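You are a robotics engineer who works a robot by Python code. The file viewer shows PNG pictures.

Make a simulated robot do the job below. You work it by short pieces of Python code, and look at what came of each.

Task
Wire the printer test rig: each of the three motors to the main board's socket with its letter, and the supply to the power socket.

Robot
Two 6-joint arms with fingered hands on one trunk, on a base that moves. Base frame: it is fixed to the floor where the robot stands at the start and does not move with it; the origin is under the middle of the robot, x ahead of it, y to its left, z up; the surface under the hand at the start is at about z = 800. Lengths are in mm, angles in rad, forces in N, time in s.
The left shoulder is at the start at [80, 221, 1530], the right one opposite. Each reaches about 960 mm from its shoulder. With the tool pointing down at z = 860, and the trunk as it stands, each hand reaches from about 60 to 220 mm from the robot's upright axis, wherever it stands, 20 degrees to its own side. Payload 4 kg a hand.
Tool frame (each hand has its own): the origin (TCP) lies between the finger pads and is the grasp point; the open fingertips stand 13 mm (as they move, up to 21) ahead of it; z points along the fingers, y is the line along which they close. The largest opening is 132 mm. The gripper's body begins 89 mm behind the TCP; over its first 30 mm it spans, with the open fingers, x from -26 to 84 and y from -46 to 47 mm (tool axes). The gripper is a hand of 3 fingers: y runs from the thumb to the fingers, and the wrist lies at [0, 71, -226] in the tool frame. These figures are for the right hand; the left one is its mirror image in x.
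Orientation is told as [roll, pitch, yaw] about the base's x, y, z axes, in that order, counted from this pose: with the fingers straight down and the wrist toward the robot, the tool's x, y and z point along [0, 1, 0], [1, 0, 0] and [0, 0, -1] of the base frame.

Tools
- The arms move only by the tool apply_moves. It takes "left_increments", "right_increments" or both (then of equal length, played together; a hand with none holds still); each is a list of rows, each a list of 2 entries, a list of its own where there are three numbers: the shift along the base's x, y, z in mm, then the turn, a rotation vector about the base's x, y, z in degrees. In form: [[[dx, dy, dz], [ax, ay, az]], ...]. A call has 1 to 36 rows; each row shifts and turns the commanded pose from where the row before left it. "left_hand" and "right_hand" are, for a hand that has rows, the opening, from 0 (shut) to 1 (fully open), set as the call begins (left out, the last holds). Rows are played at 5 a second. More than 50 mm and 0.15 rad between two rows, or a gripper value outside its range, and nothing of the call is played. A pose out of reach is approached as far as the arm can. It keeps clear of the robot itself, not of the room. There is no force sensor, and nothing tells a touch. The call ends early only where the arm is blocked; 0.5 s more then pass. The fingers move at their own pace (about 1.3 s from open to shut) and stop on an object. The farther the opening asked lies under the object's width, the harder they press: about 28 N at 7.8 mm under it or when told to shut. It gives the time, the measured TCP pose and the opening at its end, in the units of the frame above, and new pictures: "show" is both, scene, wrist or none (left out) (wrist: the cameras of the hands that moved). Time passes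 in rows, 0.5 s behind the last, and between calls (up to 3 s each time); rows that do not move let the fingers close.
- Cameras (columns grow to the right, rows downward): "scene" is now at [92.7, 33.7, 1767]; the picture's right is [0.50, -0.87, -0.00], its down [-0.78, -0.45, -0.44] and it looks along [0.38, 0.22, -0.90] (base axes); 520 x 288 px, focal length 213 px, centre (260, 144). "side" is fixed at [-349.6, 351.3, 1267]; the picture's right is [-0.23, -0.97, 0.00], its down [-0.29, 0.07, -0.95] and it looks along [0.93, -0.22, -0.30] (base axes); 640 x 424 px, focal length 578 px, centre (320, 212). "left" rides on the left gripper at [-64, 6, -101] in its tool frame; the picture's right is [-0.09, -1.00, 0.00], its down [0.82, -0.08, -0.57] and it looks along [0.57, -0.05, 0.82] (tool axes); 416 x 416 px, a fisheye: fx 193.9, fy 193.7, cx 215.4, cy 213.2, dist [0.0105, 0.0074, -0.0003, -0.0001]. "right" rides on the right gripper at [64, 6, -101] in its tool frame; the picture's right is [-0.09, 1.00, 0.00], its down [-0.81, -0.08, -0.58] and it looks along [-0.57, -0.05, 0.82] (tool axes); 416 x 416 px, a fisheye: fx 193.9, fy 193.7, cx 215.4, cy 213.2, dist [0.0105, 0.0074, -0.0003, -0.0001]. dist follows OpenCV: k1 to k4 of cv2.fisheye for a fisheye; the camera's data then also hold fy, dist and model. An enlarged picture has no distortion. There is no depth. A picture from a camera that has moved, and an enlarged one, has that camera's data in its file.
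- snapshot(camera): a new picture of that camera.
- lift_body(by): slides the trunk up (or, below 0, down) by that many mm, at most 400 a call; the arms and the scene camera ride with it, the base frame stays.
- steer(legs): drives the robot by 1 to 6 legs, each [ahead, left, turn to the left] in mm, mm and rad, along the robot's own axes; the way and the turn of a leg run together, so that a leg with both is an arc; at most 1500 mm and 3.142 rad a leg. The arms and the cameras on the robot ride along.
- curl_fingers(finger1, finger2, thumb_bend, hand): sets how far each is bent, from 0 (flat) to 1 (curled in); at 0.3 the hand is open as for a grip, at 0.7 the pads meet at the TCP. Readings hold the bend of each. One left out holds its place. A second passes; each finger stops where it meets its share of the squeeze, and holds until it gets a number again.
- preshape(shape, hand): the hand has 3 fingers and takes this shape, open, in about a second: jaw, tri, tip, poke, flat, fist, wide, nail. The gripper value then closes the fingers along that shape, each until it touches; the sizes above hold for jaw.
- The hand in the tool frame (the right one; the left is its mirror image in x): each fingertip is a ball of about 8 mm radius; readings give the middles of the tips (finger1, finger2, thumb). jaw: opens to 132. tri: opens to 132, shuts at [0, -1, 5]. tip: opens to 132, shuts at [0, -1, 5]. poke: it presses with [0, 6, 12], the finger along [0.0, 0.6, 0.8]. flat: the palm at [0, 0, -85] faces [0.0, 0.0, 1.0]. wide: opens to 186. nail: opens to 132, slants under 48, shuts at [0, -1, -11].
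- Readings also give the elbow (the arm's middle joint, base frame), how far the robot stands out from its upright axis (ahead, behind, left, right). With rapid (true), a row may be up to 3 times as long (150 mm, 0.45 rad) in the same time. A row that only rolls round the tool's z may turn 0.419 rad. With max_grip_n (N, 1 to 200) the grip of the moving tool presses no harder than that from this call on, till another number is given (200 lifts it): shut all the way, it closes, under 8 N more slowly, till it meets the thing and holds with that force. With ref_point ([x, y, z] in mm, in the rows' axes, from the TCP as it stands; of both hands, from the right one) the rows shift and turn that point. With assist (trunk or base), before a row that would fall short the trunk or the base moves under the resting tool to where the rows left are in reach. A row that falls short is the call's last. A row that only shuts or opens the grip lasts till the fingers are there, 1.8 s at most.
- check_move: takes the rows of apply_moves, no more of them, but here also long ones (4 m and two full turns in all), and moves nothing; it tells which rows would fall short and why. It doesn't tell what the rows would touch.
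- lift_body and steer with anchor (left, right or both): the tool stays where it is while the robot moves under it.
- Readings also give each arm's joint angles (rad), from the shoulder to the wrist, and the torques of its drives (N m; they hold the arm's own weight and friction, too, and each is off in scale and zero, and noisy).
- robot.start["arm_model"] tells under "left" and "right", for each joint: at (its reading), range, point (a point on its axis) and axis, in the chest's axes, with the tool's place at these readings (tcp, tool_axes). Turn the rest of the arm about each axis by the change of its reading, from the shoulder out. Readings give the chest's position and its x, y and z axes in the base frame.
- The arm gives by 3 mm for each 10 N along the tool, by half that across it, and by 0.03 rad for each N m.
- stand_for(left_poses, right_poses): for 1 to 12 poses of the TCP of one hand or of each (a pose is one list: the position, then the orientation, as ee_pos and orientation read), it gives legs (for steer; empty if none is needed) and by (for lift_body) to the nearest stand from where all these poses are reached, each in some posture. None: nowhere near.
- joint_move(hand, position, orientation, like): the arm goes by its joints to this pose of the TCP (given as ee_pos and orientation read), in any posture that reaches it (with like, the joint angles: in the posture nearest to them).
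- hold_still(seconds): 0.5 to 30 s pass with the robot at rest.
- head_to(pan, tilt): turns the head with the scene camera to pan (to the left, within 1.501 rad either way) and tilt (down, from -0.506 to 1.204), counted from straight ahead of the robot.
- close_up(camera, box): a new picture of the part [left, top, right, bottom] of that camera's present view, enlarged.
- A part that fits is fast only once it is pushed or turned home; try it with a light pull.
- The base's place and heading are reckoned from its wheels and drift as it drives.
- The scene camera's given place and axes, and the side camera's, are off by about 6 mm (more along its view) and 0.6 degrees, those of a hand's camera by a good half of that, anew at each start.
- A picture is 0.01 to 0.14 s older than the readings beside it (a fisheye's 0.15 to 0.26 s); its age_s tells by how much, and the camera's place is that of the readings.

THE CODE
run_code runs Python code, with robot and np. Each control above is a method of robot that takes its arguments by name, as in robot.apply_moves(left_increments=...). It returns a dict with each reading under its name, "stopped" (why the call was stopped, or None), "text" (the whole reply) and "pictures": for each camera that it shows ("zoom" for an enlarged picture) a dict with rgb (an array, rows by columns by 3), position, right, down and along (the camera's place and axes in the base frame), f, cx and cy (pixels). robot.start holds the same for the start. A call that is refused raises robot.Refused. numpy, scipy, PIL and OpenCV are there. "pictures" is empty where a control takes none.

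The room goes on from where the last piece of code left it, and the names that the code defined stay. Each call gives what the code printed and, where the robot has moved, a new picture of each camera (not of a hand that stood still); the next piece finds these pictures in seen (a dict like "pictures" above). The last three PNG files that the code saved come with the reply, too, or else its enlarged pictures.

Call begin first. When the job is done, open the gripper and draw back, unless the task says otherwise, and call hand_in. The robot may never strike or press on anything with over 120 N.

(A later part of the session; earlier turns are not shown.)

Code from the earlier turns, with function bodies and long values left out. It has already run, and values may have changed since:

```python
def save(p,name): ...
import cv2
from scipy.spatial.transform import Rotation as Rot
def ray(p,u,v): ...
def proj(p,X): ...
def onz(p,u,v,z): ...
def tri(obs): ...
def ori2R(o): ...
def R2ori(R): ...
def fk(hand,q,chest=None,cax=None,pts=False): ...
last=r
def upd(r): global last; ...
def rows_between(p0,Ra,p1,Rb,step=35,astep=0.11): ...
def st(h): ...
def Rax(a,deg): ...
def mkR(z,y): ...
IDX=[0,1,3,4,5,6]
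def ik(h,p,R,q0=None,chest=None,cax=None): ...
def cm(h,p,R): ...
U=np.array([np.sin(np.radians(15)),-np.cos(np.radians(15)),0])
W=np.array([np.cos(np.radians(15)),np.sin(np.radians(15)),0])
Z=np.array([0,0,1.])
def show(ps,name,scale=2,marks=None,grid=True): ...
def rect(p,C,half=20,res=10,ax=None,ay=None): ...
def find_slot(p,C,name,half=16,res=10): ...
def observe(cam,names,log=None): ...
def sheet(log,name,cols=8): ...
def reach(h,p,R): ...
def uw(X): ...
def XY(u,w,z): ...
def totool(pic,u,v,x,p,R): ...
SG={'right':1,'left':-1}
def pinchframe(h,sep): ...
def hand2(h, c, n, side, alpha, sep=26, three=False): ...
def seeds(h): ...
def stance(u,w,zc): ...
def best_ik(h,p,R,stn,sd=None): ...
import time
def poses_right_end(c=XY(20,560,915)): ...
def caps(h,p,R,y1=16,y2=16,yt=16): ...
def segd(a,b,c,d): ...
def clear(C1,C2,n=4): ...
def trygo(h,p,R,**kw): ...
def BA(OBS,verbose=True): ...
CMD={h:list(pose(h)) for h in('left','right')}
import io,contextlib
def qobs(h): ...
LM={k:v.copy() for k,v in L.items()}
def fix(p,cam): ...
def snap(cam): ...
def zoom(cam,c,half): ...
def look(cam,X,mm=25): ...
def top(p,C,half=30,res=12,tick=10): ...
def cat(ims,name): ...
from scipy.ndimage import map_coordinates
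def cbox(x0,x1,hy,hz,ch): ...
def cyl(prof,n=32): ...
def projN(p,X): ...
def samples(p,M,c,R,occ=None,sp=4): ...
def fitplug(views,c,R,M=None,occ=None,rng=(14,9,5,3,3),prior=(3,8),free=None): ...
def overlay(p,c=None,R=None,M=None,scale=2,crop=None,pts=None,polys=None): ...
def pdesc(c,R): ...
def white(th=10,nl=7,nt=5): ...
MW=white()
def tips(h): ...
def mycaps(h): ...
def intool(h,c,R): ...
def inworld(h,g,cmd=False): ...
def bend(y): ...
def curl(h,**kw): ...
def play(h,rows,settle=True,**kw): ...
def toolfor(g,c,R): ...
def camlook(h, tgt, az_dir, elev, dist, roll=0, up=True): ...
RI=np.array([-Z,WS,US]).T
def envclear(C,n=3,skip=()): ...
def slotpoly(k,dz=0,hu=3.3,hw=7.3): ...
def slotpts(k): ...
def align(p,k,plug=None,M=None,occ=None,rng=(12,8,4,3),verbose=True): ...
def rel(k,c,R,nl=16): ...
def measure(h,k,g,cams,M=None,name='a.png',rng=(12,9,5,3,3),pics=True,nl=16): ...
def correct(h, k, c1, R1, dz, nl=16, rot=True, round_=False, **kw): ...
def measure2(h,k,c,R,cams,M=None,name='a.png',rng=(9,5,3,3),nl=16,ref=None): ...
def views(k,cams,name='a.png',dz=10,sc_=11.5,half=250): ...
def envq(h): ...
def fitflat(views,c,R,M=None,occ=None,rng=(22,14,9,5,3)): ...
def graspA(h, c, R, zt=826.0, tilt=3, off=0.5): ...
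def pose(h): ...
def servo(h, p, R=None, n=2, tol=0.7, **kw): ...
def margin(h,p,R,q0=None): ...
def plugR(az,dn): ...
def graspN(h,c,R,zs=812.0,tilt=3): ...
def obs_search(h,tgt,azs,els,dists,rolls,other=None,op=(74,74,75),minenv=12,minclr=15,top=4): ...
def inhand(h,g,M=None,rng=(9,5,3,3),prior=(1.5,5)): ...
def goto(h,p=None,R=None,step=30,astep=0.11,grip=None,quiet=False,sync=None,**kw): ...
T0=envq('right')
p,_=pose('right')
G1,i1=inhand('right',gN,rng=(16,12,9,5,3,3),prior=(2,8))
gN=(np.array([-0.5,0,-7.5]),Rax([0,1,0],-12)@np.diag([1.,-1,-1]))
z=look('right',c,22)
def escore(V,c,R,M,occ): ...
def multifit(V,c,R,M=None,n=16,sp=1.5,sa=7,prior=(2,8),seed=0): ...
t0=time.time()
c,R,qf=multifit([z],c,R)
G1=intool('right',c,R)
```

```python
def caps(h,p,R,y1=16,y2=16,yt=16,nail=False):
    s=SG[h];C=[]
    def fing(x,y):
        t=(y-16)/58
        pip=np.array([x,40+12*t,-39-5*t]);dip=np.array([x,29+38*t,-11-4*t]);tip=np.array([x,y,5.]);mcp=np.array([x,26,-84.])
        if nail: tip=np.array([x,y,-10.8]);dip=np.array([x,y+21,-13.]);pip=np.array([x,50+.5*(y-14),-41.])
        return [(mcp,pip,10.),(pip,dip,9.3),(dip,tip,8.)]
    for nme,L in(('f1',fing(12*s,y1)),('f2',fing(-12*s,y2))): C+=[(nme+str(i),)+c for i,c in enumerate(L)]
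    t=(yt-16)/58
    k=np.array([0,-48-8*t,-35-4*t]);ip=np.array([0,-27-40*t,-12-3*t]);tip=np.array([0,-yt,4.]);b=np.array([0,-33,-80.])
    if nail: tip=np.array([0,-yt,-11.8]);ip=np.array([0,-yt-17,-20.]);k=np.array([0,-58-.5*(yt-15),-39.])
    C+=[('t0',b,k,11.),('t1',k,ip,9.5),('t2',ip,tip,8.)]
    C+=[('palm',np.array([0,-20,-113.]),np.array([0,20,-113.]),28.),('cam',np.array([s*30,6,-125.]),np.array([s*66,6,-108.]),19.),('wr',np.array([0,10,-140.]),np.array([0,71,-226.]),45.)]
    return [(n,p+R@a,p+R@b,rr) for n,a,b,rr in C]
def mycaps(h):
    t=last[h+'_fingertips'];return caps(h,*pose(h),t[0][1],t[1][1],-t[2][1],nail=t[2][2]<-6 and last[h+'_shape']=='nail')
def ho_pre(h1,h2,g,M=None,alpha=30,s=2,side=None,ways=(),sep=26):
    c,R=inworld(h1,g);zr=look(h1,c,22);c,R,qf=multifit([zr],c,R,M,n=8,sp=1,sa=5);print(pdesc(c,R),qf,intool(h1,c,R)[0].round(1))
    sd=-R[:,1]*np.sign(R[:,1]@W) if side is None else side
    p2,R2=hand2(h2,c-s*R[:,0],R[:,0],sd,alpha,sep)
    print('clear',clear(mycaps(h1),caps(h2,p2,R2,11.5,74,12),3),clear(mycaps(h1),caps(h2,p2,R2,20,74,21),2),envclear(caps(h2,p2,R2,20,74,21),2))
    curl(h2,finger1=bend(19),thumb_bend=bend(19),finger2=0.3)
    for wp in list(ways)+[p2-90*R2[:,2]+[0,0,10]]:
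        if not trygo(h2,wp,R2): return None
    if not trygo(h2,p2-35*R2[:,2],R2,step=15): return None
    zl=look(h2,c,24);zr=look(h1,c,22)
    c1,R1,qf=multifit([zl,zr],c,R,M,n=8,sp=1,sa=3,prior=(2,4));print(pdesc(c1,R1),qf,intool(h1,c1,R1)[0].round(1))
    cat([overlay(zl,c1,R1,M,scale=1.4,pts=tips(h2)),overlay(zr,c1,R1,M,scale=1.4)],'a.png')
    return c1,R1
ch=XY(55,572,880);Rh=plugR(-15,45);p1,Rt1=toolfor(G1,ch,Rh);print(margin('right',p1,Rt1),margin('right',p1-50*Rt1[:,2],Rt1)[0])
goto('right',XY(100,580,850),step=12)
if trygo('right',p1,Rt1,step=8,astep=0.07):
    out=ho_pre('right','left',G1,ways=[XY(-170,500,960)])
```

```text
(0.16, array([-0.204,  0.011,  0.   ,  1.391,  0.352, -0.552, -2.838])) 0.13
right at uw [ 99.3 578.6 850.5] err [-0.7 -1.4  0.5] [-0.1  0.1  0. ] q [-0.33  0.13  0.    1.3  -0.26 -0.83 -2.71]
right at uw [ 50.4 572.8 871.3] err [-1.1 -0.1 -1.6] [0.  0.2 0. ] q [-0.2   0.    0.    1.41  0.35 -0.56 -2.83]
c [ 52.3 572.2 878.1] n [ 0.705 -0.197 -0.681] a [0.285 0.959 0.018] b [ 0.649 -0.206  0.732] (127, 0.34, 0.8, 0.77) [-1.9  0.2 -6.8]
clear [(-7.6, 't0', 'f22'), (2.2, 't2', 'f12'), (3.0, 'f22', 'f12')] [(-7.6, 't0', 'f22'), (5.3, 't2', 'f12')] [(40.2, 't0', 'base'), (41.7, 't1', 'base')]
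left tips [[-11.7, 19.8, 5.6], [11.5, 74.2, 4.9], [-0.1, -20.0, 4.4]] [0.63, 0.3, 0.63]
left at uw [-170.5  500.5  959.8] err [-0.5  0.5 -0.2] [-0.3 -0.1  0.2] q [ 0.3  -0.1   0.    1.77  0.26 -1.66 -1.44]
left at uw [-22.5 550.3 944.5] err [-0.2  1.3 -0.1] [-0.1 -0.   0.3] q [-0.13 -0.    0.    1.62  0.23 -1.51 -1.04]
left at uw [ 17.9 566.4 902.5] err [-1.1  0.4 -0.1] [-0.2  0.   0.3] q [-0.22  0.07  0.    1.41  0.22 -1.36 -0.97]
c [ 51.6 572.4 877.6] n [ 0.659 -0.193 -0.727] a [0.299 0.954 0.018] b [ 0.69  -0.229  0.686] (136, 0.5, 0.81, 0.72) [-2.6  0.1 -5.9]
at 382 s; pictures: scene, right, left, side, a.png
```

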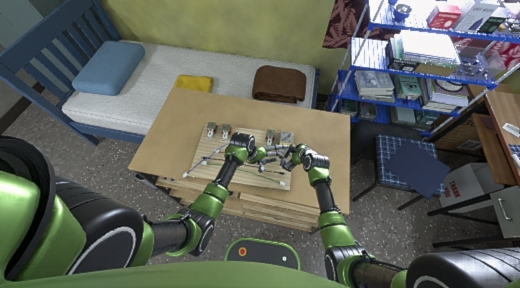

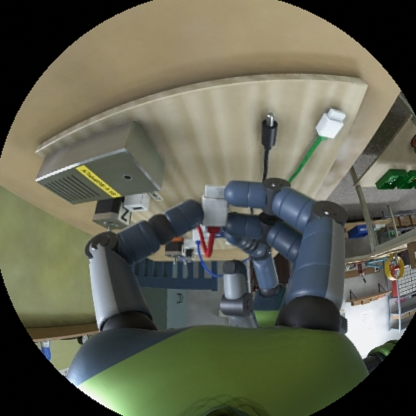

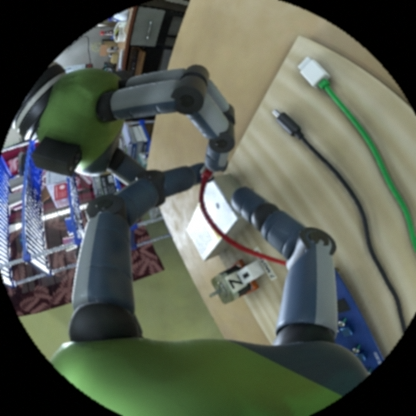

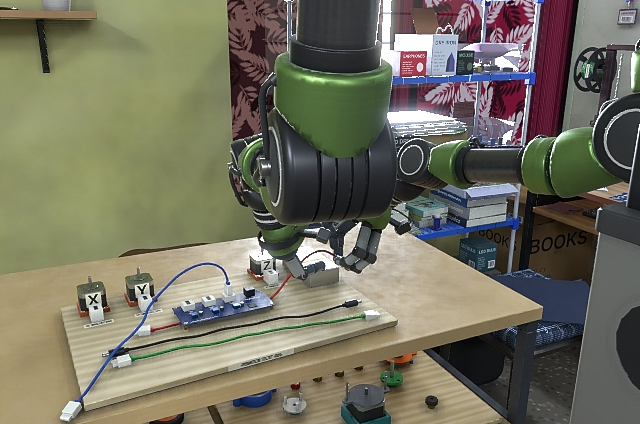

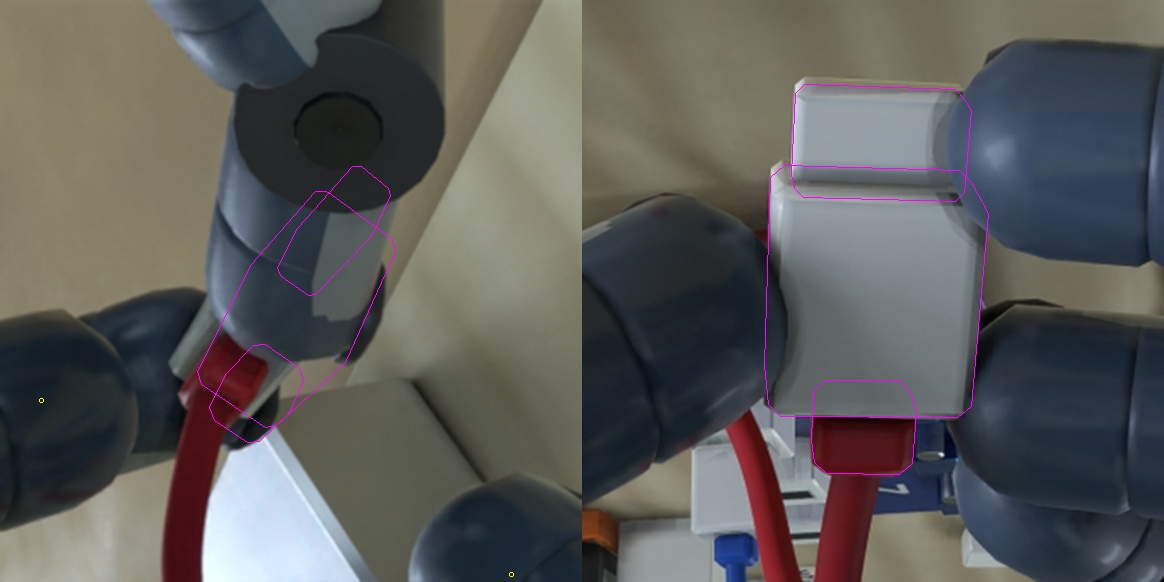

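```python
def fit2(V,c,R,M=None,ts=(-7,-5,-3.5,-2,0,2,4),prior=(2,4)):
    # V[1] is the holding hand's view: try depths along its ray
    M=M or MW;occ=mycaps('right')+mycaps('left');d=c-V[1]['position'];d/=np.linalg.norm(d);out=[]
    for t in ts:
        for rg in((6,4,3),(10,6,3,3)):
            c1,R1,qf=fitplug(V,c+t*d,R,M,occ=occ,rng=rg,prior=prior)
            s=[escore([v],c1,R1,M,occ) for v in V];out.append((sum(s),c1,R1,qf+tuple(np.round(s,2))))
    out.sort(key=lambda t:-t[0]);return out[0][1:]
c,R=inworld('right',G1)
zl=look('left',c,24);zr=look('right',c,22)
c,R,qf=multifit([zr],c,R,n=8,sp=1,sa=4)
c1,R1,qf=fit2([zl,zr],c,R);print(pdesc(c1,R1),qf,intool('right',c1,R1)[0].round(1))
cat([overlay(zl,c1,R1,scale=1.4,pts=tips('right')),overlay(zr,c1,R1,scale=1.4)],'a.png')
c,R=c1,R1
p2,R2=hand2('left',c-2*R[:,0],R[:,0],-R[:,1],30)
for y2 in(100,74,55,42,32):
    print(y2,[x for x in clear(mycaps('right'),caps('left',p2,R2,11.5,y2,12),30) if x[2][:2]=='f2'][:2])
```

```text
c [ 54.7 571.8 878.6] n [ 0.679 -0.201 -0.706] a [ 0.266  0.964 -0.018] b [ 0.684 -0.175  0.708] (156, 0.33, 0.87, np.float32(0.45), np.float32(0.78)) [-0.6  0.3 -8.5]
100 [(-0.3, 'palm', 'f22'), (4.2, 't0', 'f22')]
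74 [(-10.7, 't0', 'f22'), (6.1, 't0', 'f21')]
55 [(-5.5, 't0', 'f22'), (9.1, 't0', 'f21')]
42 [(3.3, 't1', 'f22'), (3.8, 't0', 'f22')]
32 [(-1.4, 't1', 'f22'), (0.6, 't2', 'f22')]
at 382 s; pictures: a.png
```

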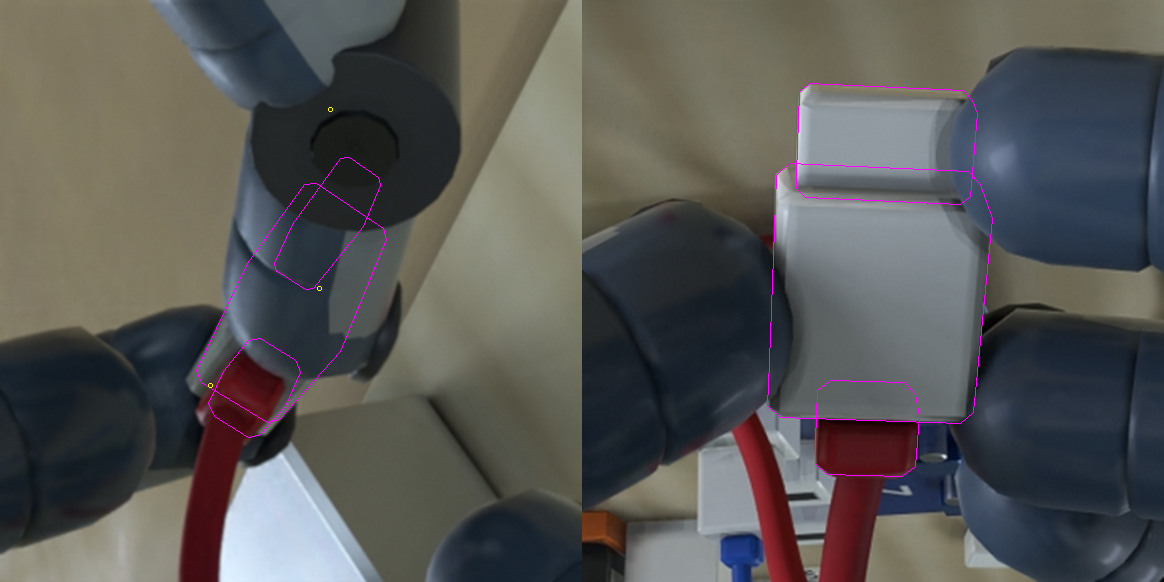

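```python
c=c+0.7*R[:,2]
for al in(30,35,40):
    p2,R2=hand2('left',c-2.3*R[:,0],R[:,0],-R[:,1],al)
    print(al,[(y2,clear(mycaps('right'),caps('left',p2,R2,19,y2,20),1)[0],clear(mycaps('right'),caps('left',p2,R2,11.5,y2,12),1)[0]) for y2 in(40,44,48)])
p2,R2=hand2('left',c-2.3*R[:,0],R[:,0],-R[:,1],35)
curl('left',finger2=bend(43))
goto('left',p2-15*R2[:,2],R2,step=10)
servo('left',p2,R2,step=4)
print(clear(mycaps('right'),mycaps('left')),last['right_fingertips'])
print('left tips in plug frame',[(R.T@(t-c)).round(1) for t in tips('left')])
zl=look('left',c,28);zr=look('right',c,28)
cat([overlay(zl,c,R,scale=1.4,pts=tips('left')),overlay(zr,c,R,scale=1.4,pts=tips('left'))],'a.png')
```

```text
30 [(40, (2.9, 't1', 'f22'), (2.9, 't1', 'f22')), (44, (2.0, 't0', 'f22'), (2.0, 't0', 'f22')), (48, (-0.9, 't0', 'f22'), (-0.9, 't0', 'f22'))]
35 [(40, (5.1, 't1', 'f22'), (3.1, 't2', 'f12')), (44, (4.0, 't0', 'f22'), (3.1, 't2', 'f12')), (48, (1.3, 't0', 'f22'), (1.3, 't0', 'f22'))]
40 [(40, (6.4, 't2', 'f12'), (3.1, 't2', 'f12')), (44, (6.3, 't0', 'f22'), (3.1, 't2', 'f12')), (48, (3.9, 't0', 'f22'), (3.1, 't2', 'f12'))]
left tips [[-11.7, 19.8, 5.6], [11.5, 44.8, 4.8], [-0.1, -20.0, 4.4]] [0.63, 0.48, 0.63]
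left at uw [ 38.4 570.4 892.5] err [ 1.2  0.4 -0.3] [ 0.1 -0.2 -0.4] q [-0.3   0.06  0.    1.4   0.16 -1.28 -0.83]
left servo at [ 47.2 576.3 884.5] err [-0.6  0.5  0.6] q [-0.32  0.1   0.    1.33  0.16 -1.24 -0.82]
[(4.3, 't0', 'f22'), (6.6, 't2', 'f12'), (7.6, 't1', 'f22'), (8.5, 'f22', 't2')] [[11.6, 14.9, -10.7], [-12.0, 12.7, -10.4], [0.1, -15.0, -11.5]]
left tips in plug frame [array([-4.7,  4.3, 20.6]), array([-23.8,  30.2,  31.2]), array([ -1.2,  -2.7, -20.2])]
at 389 s; pictures: scene, left, side, a.png
```

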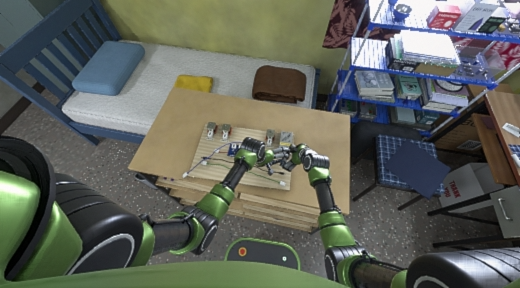

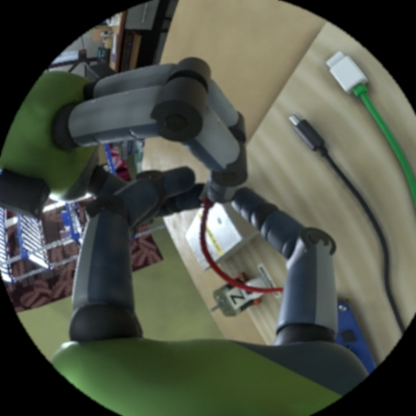

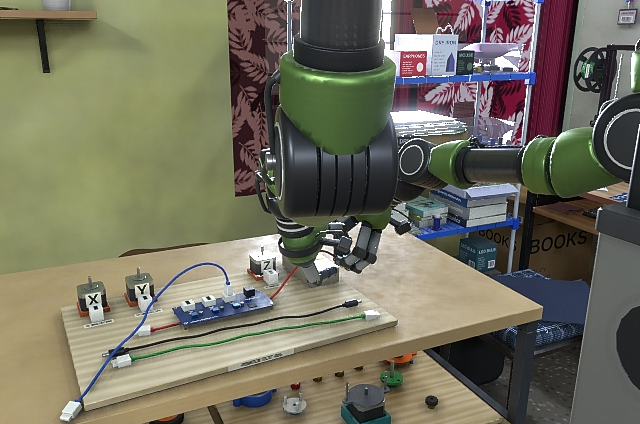

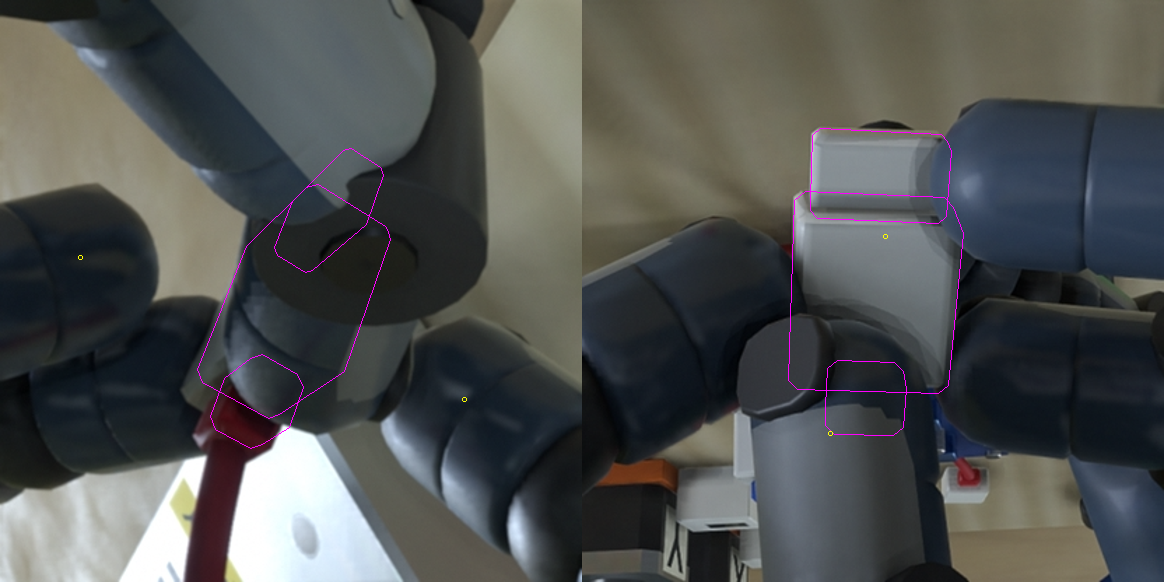

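```python
def ho_close(h1,h2,c,R,M=None,back=45,op=34):
    curl(h2,finger1=0.655,thumb_bend=0.655)
    curl(h2,finger1=0.74,thumb_bend=0.74)
    upd(robot.hold_still(seconds=0.5))
    t=np.array(last[h2+'_fingertips']);sep=np.linalg.norm(t[0]-t[2]);print('sep',sep.round(1),[(R.T@(x-c)).round(1) for x in tips(h2)])
    if sep<18.5: print('pinch empty?');return None
    play(h1,[[[0,0,0],[0,0,0]]]*2,**{h1+'_hand':op/132})
    pr,Rr=CMD[h1]
    trygo(h1,pr-back*Rr[:,2]+8*Rr[:,0],Rr,step=10)
    zl=look(h2,c,24);zr=look(h1,c,24)
    c1,R1,qf=multifit([zl,zr],c,R,M,n=14,sp=1.5,sa=5);print(pdesc(c1,R1),qf)
    print('tips in plug frame',[(R1.T@(x-c1)).round(1) for x in tips(h2)],last[h2+'_fingertips'])
    cat([overlay(zl,c1,R1,M,scale=1.4),overlay(zr,c1,R1,M,scale=1.4)],'a.png')
    return intool(h2,c1,R1)
G2=ho_close('right','left',c,R);print(G2)
```

```text
left tips [[-11.9, 15.3, 5.1], [12.1, 43.9, 4.9], [0.3, -17.1, 3.9]] [0.65, 0.48, 0.65]
left tips [[-12.2, 10.9, 5.5], [12.1, 44.6, 4.4], [-0.3, -6.5, 4.6]] [0.68, 0.48, 0.7]
sep 21.0 [array([-1.5, -0.9, 12.2]), array([-23.6,  28.8,  31.2]), array([-3.7,  0.8, -8.7])]
right at uw [ 79.6 567.5 905.6] err [-1.7 -0.9 -0. ] [-0.  0.  0.] q [-0.13 -0.05  0.    1.56  0.39 -0.68 -2.9 ]
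c [ 56.8 573.1 882.3] n [ 0.606 -0.15  -0.781] a [0.303 0.952 0.052] b [ 0.736 -0.268  0.622] (183, 0.55, 0.77, 0.76)
tips in plug frame [array([-1.7,  0.4, 10.8]), array([-24. ,  30.6,  23.8]), array([ -1.4,  -0.9, -11. ])] [[-11.5, 12.7, 5.6], [12.1, 44.6, 4.4], [-0.3, -6.0, 3.9]]
(array([-6.44 ,  3.013,  6.207]), array([[-0.431,  0.706, -0.562],
       [-0.349,  0.444,  0.825],
       [ 0.832,  0.552,  0.055]]))
at 396 s; pictures: scene, right, left, side, a.png
```

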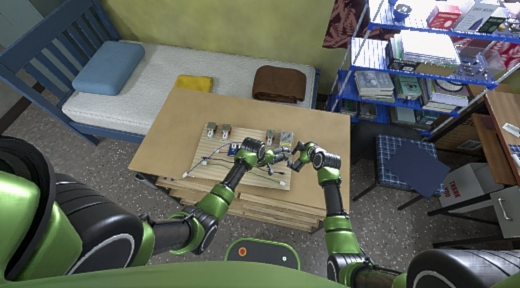

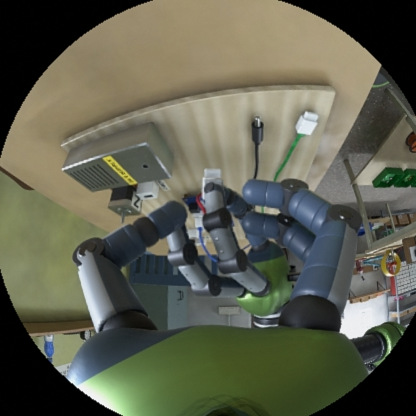

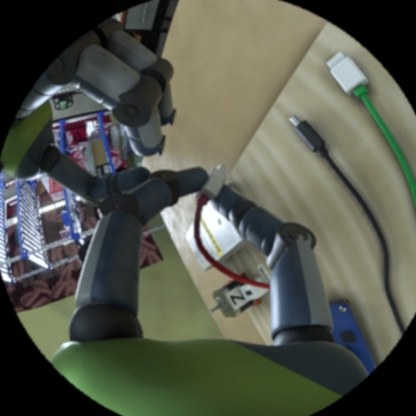

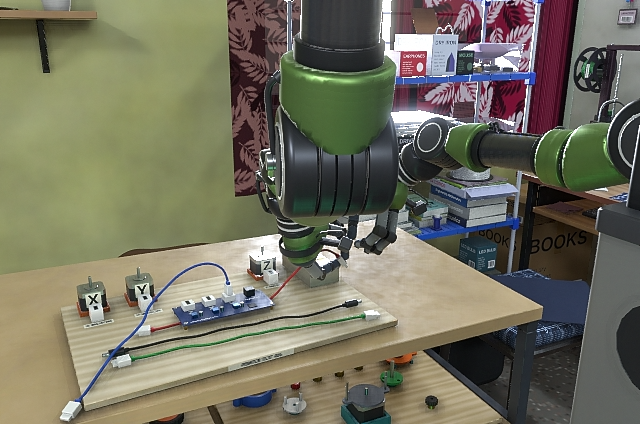

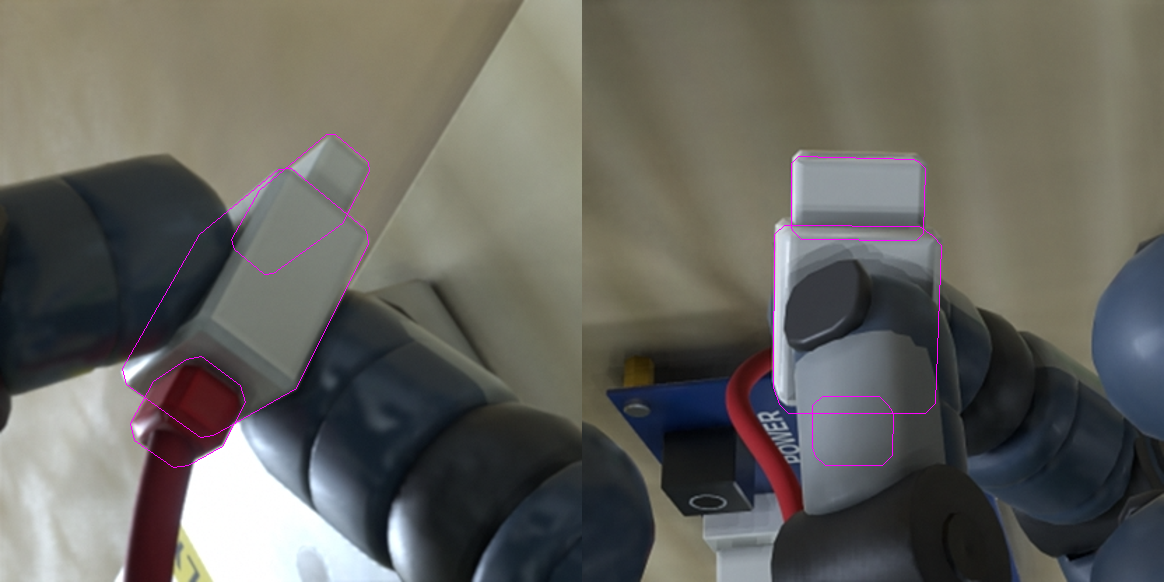

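```python
pI,RtI=toolfor(G2,LM['mZ']+[0,0,16+22],RI)
for y2 in(44,60,74): print(y2,envclear(caps('left',pI-[0,0,29],RtI,11,y2,7),4))
print(margin('left',pI,RtI))
curl('left',finger2=bend(60))
trygo('right',CMD['right'][0]+XY(50,10,25),CMD['right'][1])
upd(robot.preshape(shape='jaw',hand='right'))
pm,Rm=toolfor(G2,XY(10,640,885),plugR(-5,75))
trygo('left',pm,Rm,step=10,astep=0.07)
trygo('left',pI,RtI,step=10,astep=0.07)
O=obs_search('right',LM['mZ']+[0,0,5],[-25,-15],[28],[230],[0,15,30],caps('left',pI,RtI,11,60,7))
for pO,RO in O[:4]:
    if trygo('right',pO,RO): break
goto('left',CMD['left'][0]+[0,0,-14],step=5)
c1,R1=measure('left','mZ',G2,['left','right','side'])
```

```text
44 [(2.2, 't2', 'mZso'), (2.3, 'f12', 'mZso'), (4.1, 'f22', 'mZ'), (10.0, 'f12', 'mZ')]
60 [(2.2, 't2', 'mZso'), (2.3, 'f12', 'mZso'), (10.0, 'f12', 'mZ'), (10.2, 't2', 'mZ')]
74 [(2.2, 't2', 'mZso'), (2.3, 'f12', 'mZso'), (10.0, 'f12', 'mZ'), (10.2, 't2', 'mZ')]
(0.58, array([-0.421,  0.457,  0.   ,  0.865, -0.53 , -1.431, -0.305]))
left tips [[-11.5, 12.7, 5.6], [11.7, 59.5, 6.3], [-0.3, -6.0, 3.9]] [0.68, 0.39, 0.7]
right at uw [128.6 578.2 931.3] err [-1.8  0.3  0.6] [-0.3 -0.  -0.5] q [ 0.   -0.04  0.    1.63  0.47 -0.8  -3.01]
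left at uw [  3.4 639.7 889.6] err [ 1.4 -0.8 -0.4] [-0.1  0.2 -0.1] q [-0.41  0.25  0.    1.24 -0.28 -1.44 -0.46]
left at uw [-35.3 686.4 878. ] err [-0.5 -0.7  0.3] [ 0.3  0.1 -0.2] q [-0.43  0.44  0.    0.9  -0.54 -1.44 -0.31]
((-15, 28, 230, 0), 0.4, 24.6, 31.6) [ 68. 661. 885.]
((-25, 28, 230, 0), 0.77, 24.8, 16.7) [ 62. 645. 885.]
right at uw [ 69.2 661.7 884.6] err [ 1.1  0.3 -0.6] [-0.  -0.1  0.2] q [-0.18  0.25  0.    1.18  0.13 -0.66 -2.61]
left at uw [-34.9 687.3 862.4] err [ 0.2  0.6 -1.5] [ 0.3 -0.  -0.1] q [-0.43  0.47  0.    0.81 -0.54 -1.4  -0.28]
   align left 39 shift [0.33 0.7  0.66] bias 1.79 med 0.2
   align right 52 shift [-0.42  0.19  0.83] bias 0.3 med 0.46
   align side 51 shift [ 0.31 -0.09  0.1 ] bias 0.49 med 0.27
mZ tip du 0.08 dw 0.80 dz 7.63 | tilt u -1.6 w 0.6 yaw 0.9 (186, 0.5, 0.84) in tool [-6.   4.1  5.7]
at 408 s; pictures: scene, right, left, side, a.png
```

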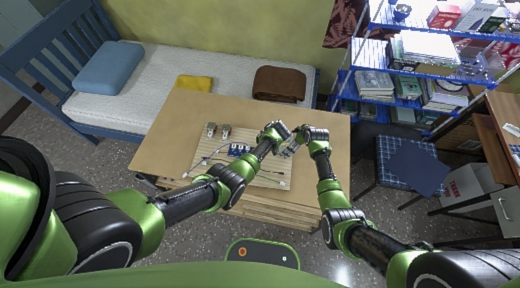

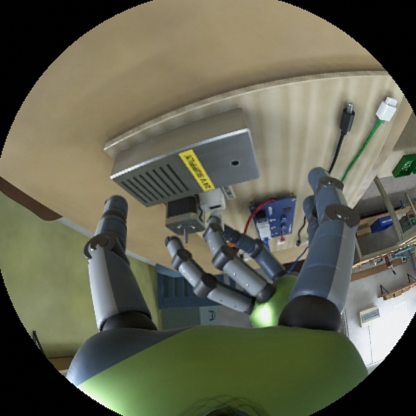

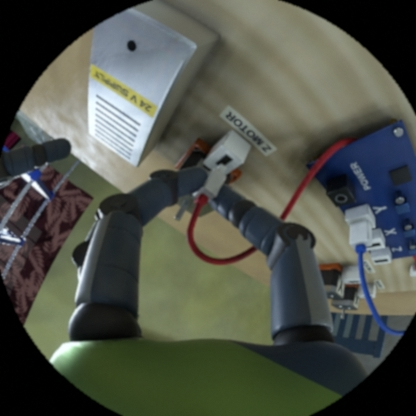

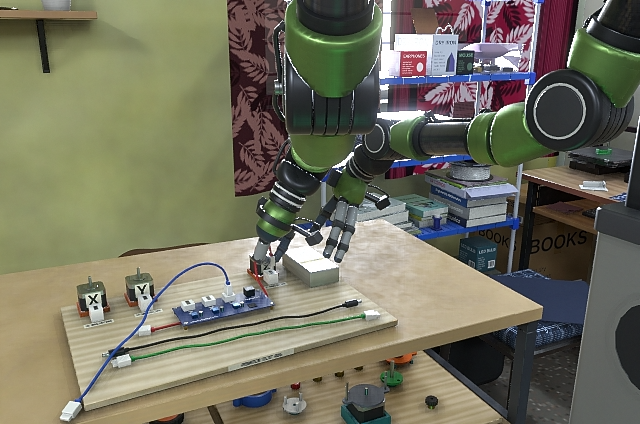

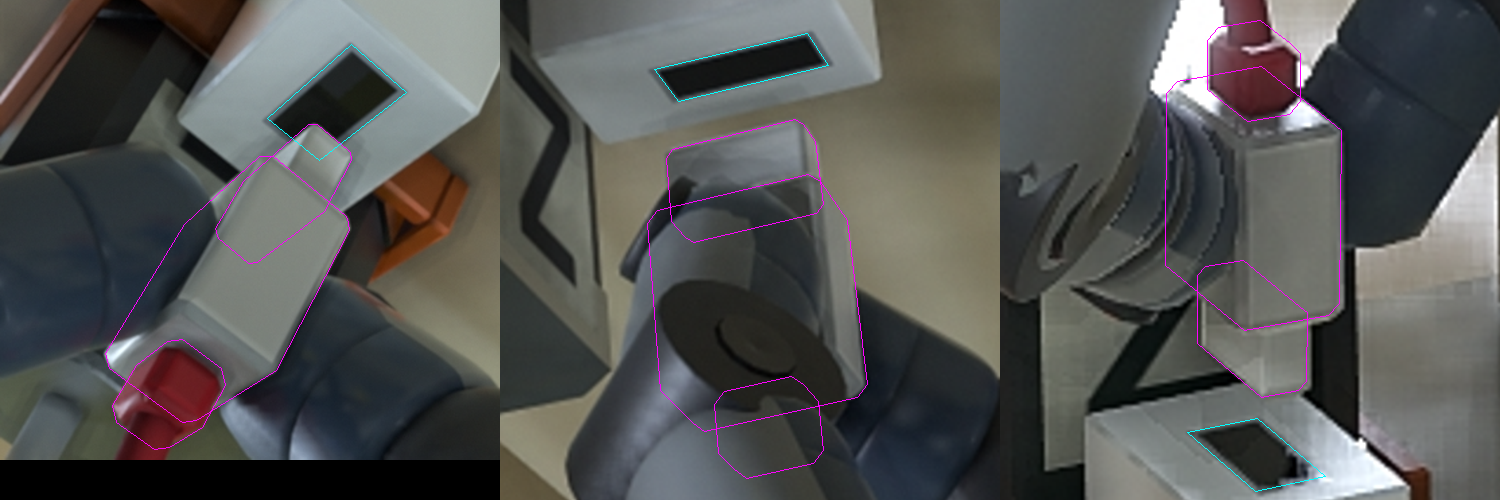

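```python
def fine(h,k,c1,R1,cams,M=None,nl=16,round_=False,dz=2.0,tol=0.35,n=4):
    for i in range(n):
        g=intool(h,c1,R1)
        correct(h,k,c1,R1,dz,nl=nl,rot=(i==0),round_=round_)
        with contextlib.redirect_stdout(io.StringIO()): c1,R1=measure(h,k,g,cams,M,nl=nl,rng=(8,5,3,3))
        print(rel(k,c1,R1,nl))
        tip=c1+nl*R1[:,0]-LM[k]
        if np.hypot(tip[0],tip[1])<tol: break
    return c1,R1
c1,R1=fine('left','mZ',c1,R1,['left','right','side'])
```

```text
tip du 0.03 dw -0.22 dz 1.83 | tilt u 0.5 w -0.6 yaw -0.9
at 409 s; pictures: scene, left, side, a.png
```

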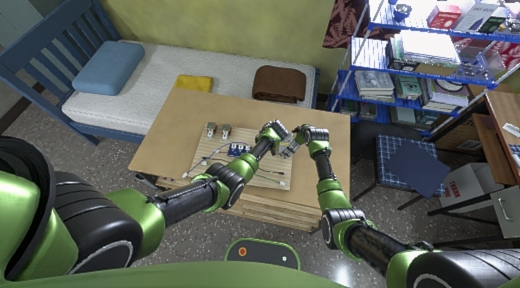

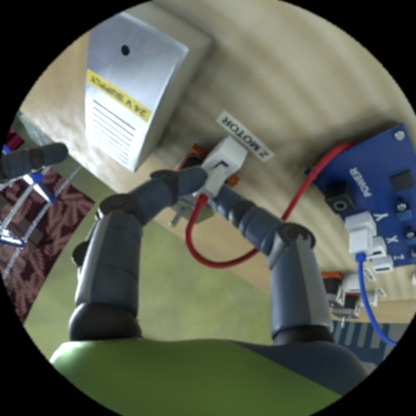

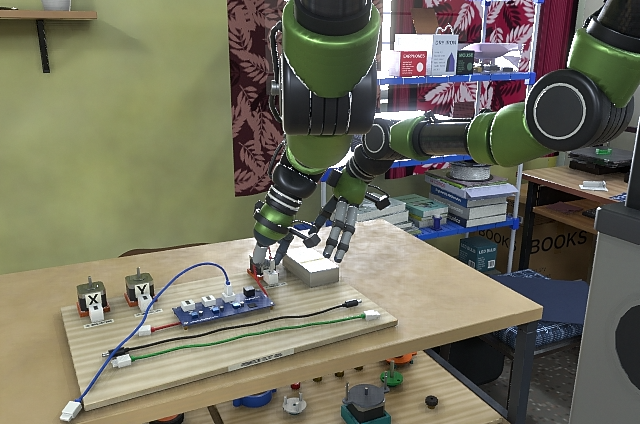

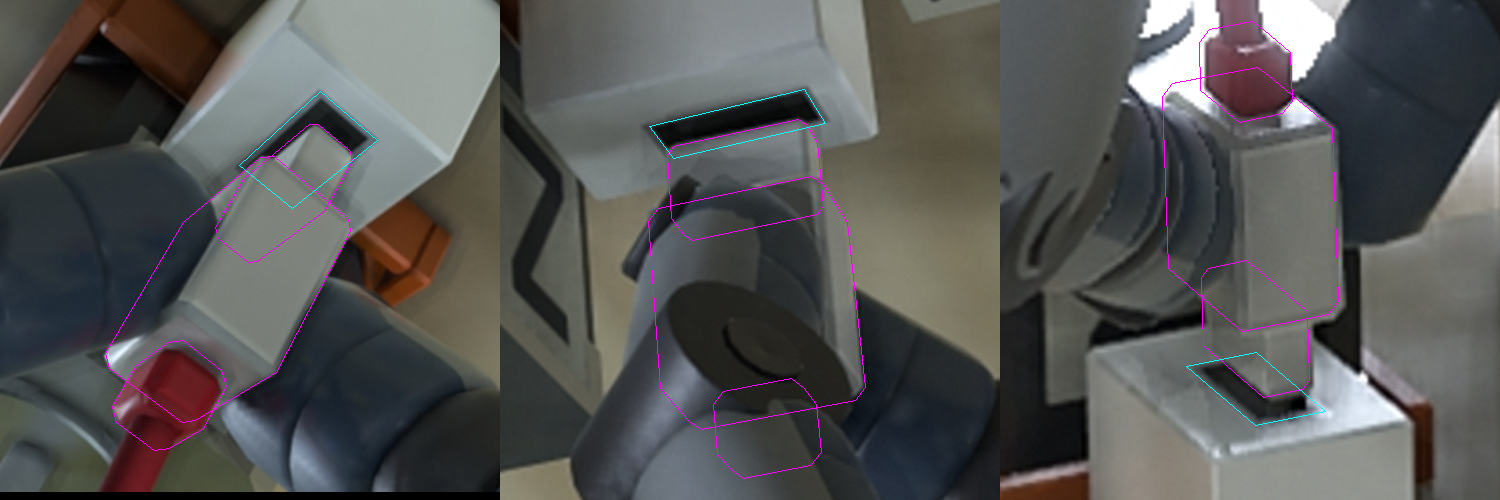

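```python
def force(h,T0):
    q=np.array(last[h+'_joint angles']);p,_=fk(h,q);J=[]
    for i in IDX[:3]:
        dq=q.copy();dq[i]+=1e-4;J.append((fk(h,dq)[0]-p)/1e-4/1000)
    J=np.array(J);dT=(envq(h)-T0)[IDX[:3]]
    return round(float(-(J[1:,2]@dT[1:])/(J[1:,2]@J[1:,2])),1)
def push(h,d,T0):
    goto(h,CMD[h][0]+[0,0,-d],step=1.5,quiet=True,sync=False)
    print('  push',d,'z',pose(h)[0][2].round(1),'lag',uw(pose(h)[0]-CMD[h][0]).round(1),'F',force(h,T0),last[h+'_fingertips'][0],last[h+'_fingertips'][2])
T0=envq('left');print(pose('left')[0][2])
push('left',5,T0);views('mZ',['left','right','side'],'a.png')
push('left',5,T0);views('mZ',['left','right','side'],'b.png')
```

```text
857.9023245117558
  push 5 z 855.1 lag [-0.9  0.6  1.9] F 2.7 [-11.7, 12.9, 5.7] [-0.9, -5.5, 4.1]
left at uw [-35.1 686.9 851.6] err [0.7 0.7 3.4] [-0.  -0.  -0.2] q [-0.41  0.48  0.    0.76 -0.52 -1.34 -0.3 ]
  push 5 z 851.6 lag [0.7 0.7 3.4] F 6.4 [-12.5, 14.0, 6.4] [-0.6, -4.6, 4.2]
at 413 s; pictures: scene, left, side, a.png, b.png
```

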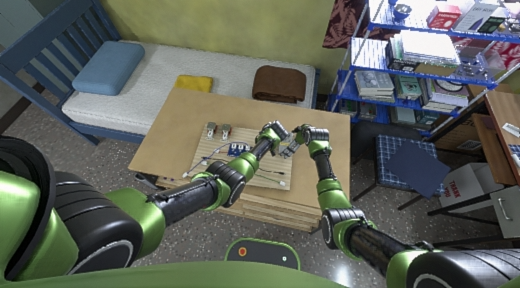

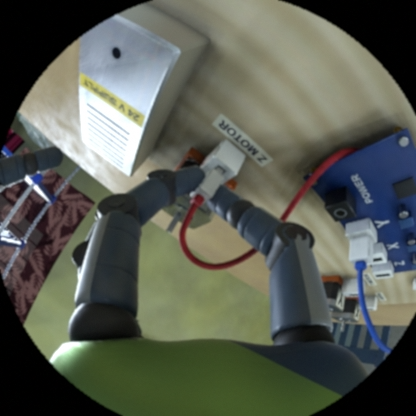

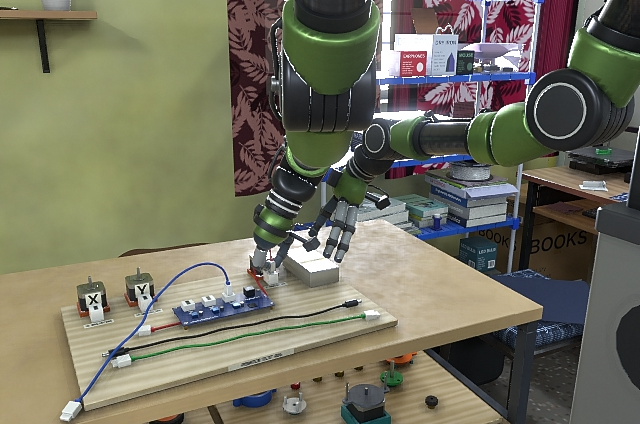

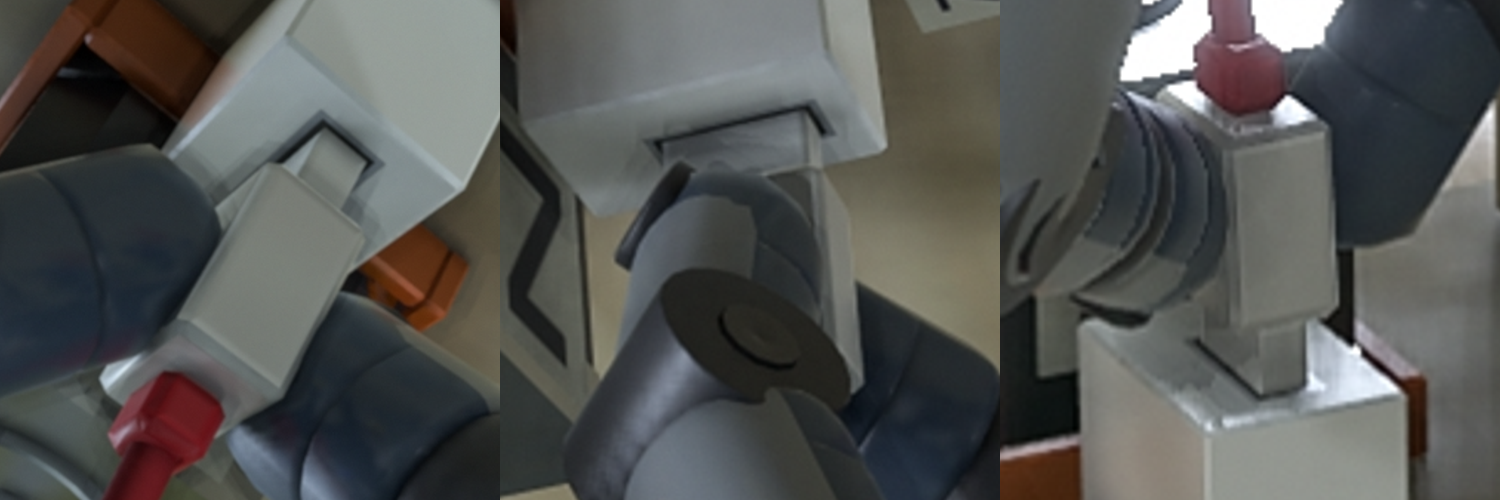

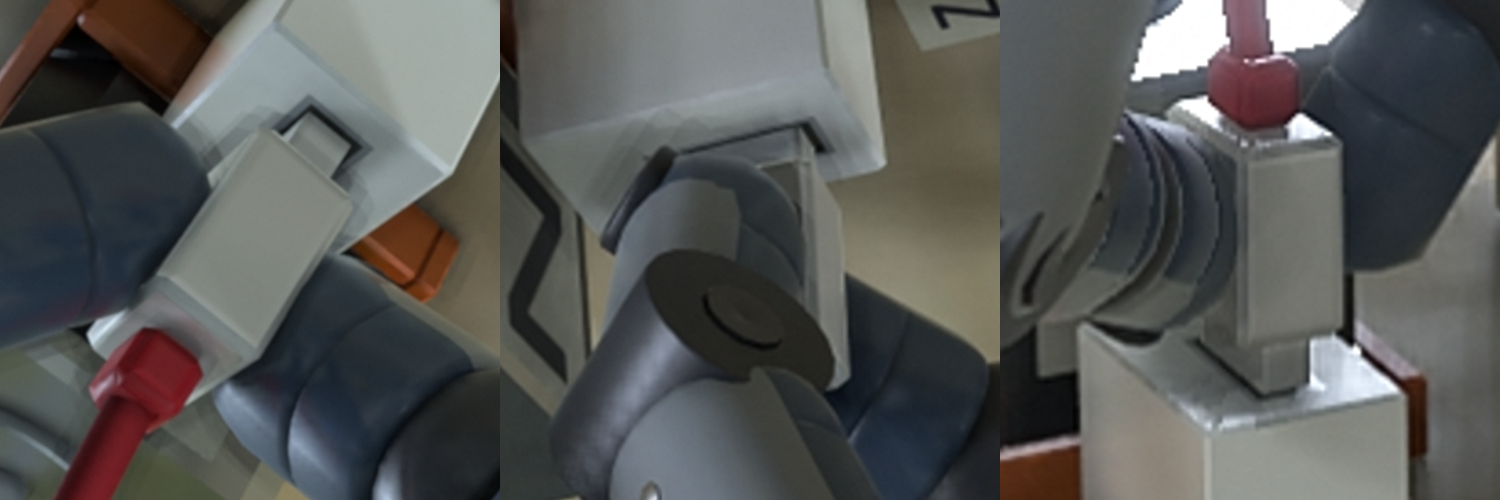

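```python
push('left',3,T0);views('mZ',['left','right','side'],'a.png')
push('left',3,T0);views('mZ',['left','right','side'],'b.png')
```

```text
left at uw [-35.5 686.8 849.2] err [0.3 0.5 4.1] [ 0.1 -0.2 -0.2] q [-0.41  0.48  0.    0.74 -0.52 -1.33 -0.29]
  push 3 z 849.2 lag [0.3 0.5 4.1] F 8.6 [-12.0, 14.9, 6.2] [-0.4, -2.9, 3.1]
left at uw [-35.3 687.3 846. ] err [0.5 1.  3.8] [ 0.1 -0.1 -0.3] q [-0.41  0.49  0.    0.72 -0.52 -1.31 -0.28]
  push 3 z 846.0 lag [0.5 1.  3.8] F 7.1 [-12.0, 14.9, 6.2] [0.4, -2.1, 3.2]
at 415 s; pictures: scene, left, side, a.png, b.png
```

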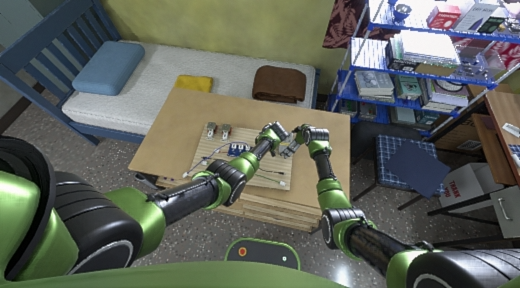

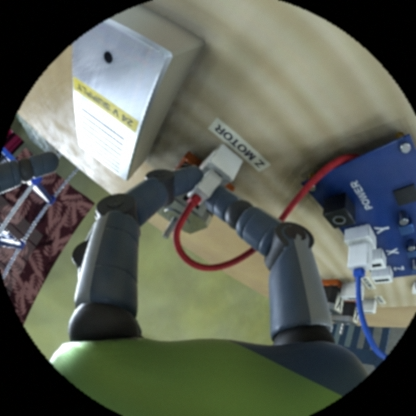

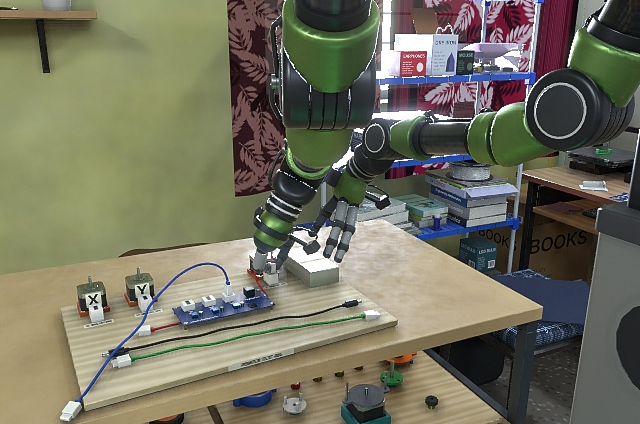

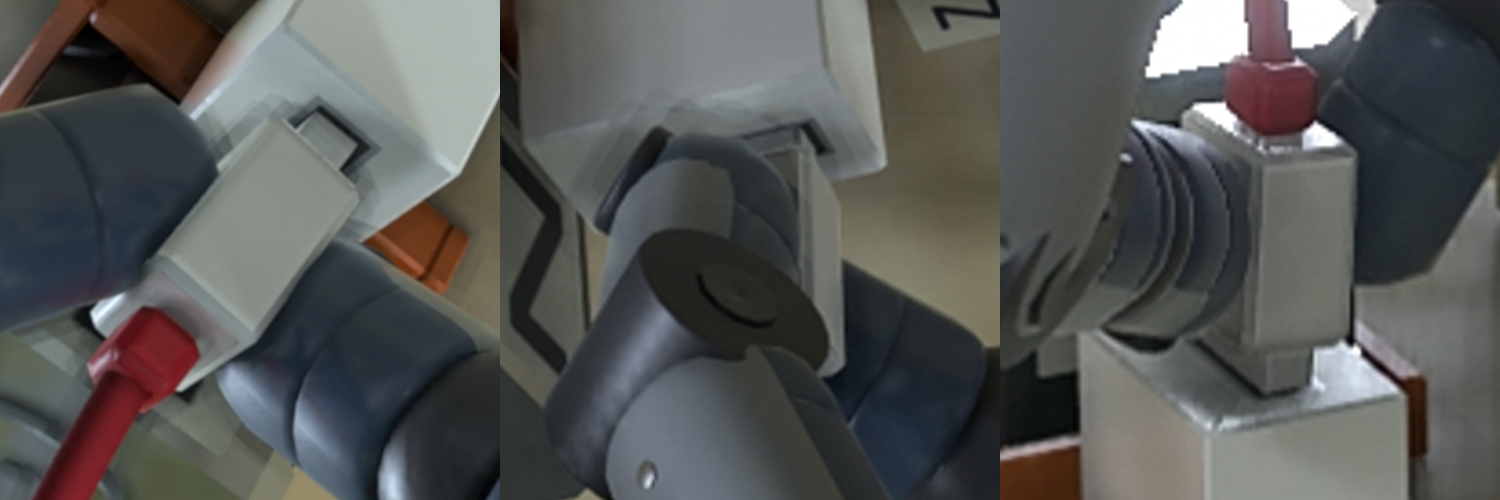

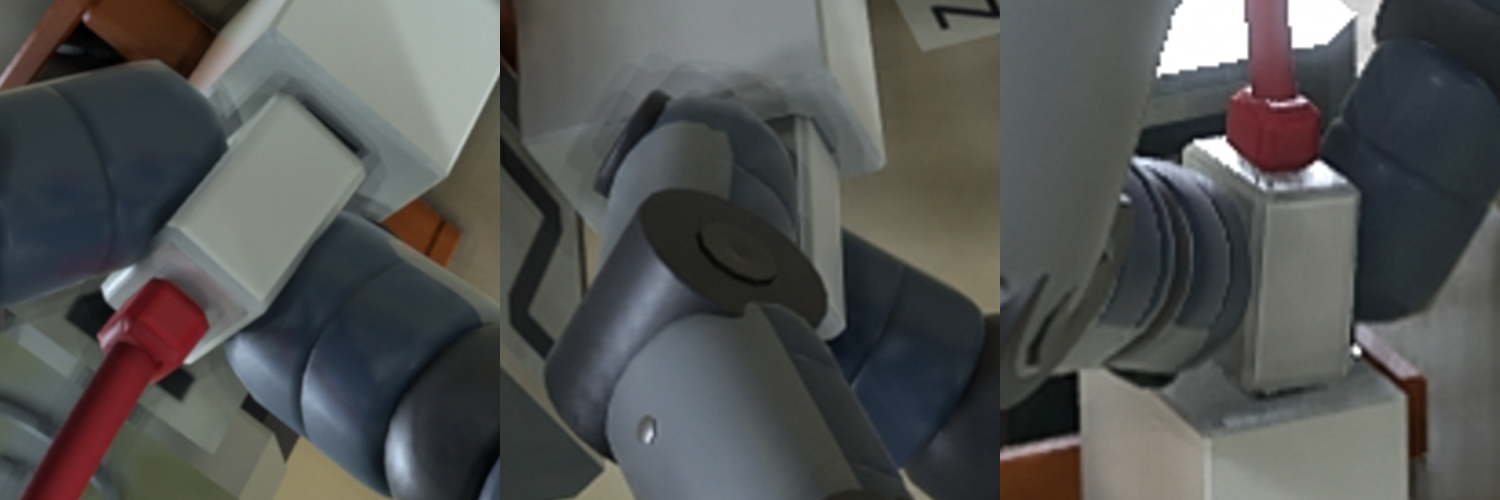

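```python
goto('left',CMD['left'][0]+XY(-1.5,0,0),quiet=True)
push('left',2.5,T0);views('mZ',['left','right','side'],'a.png',sc_=14)
```

```text
left at uw [-36.  684.8 846.2] err [ 1.2 -1.5  4.1] [-0.1 -0.1 -0.4] q [-0.41  0.49  0.    0.72 -0.52 -1.31 -0.28]
left at uw [-37.  686.4 846.9] err [0.3 0.1 7.2] [-0.2 -0.2 -0.4] q [-0.41  0.49  0.    0.72 -0.52 -1.31 -0.28]
  push 2.5 z 846.9 lag [0.3 0.1 7.2] F 9.7 [-11.4, 15.9, 6.2] [0.3, -1.8, 2.4]
at 417 s; pictures: scene, side, a.png
```

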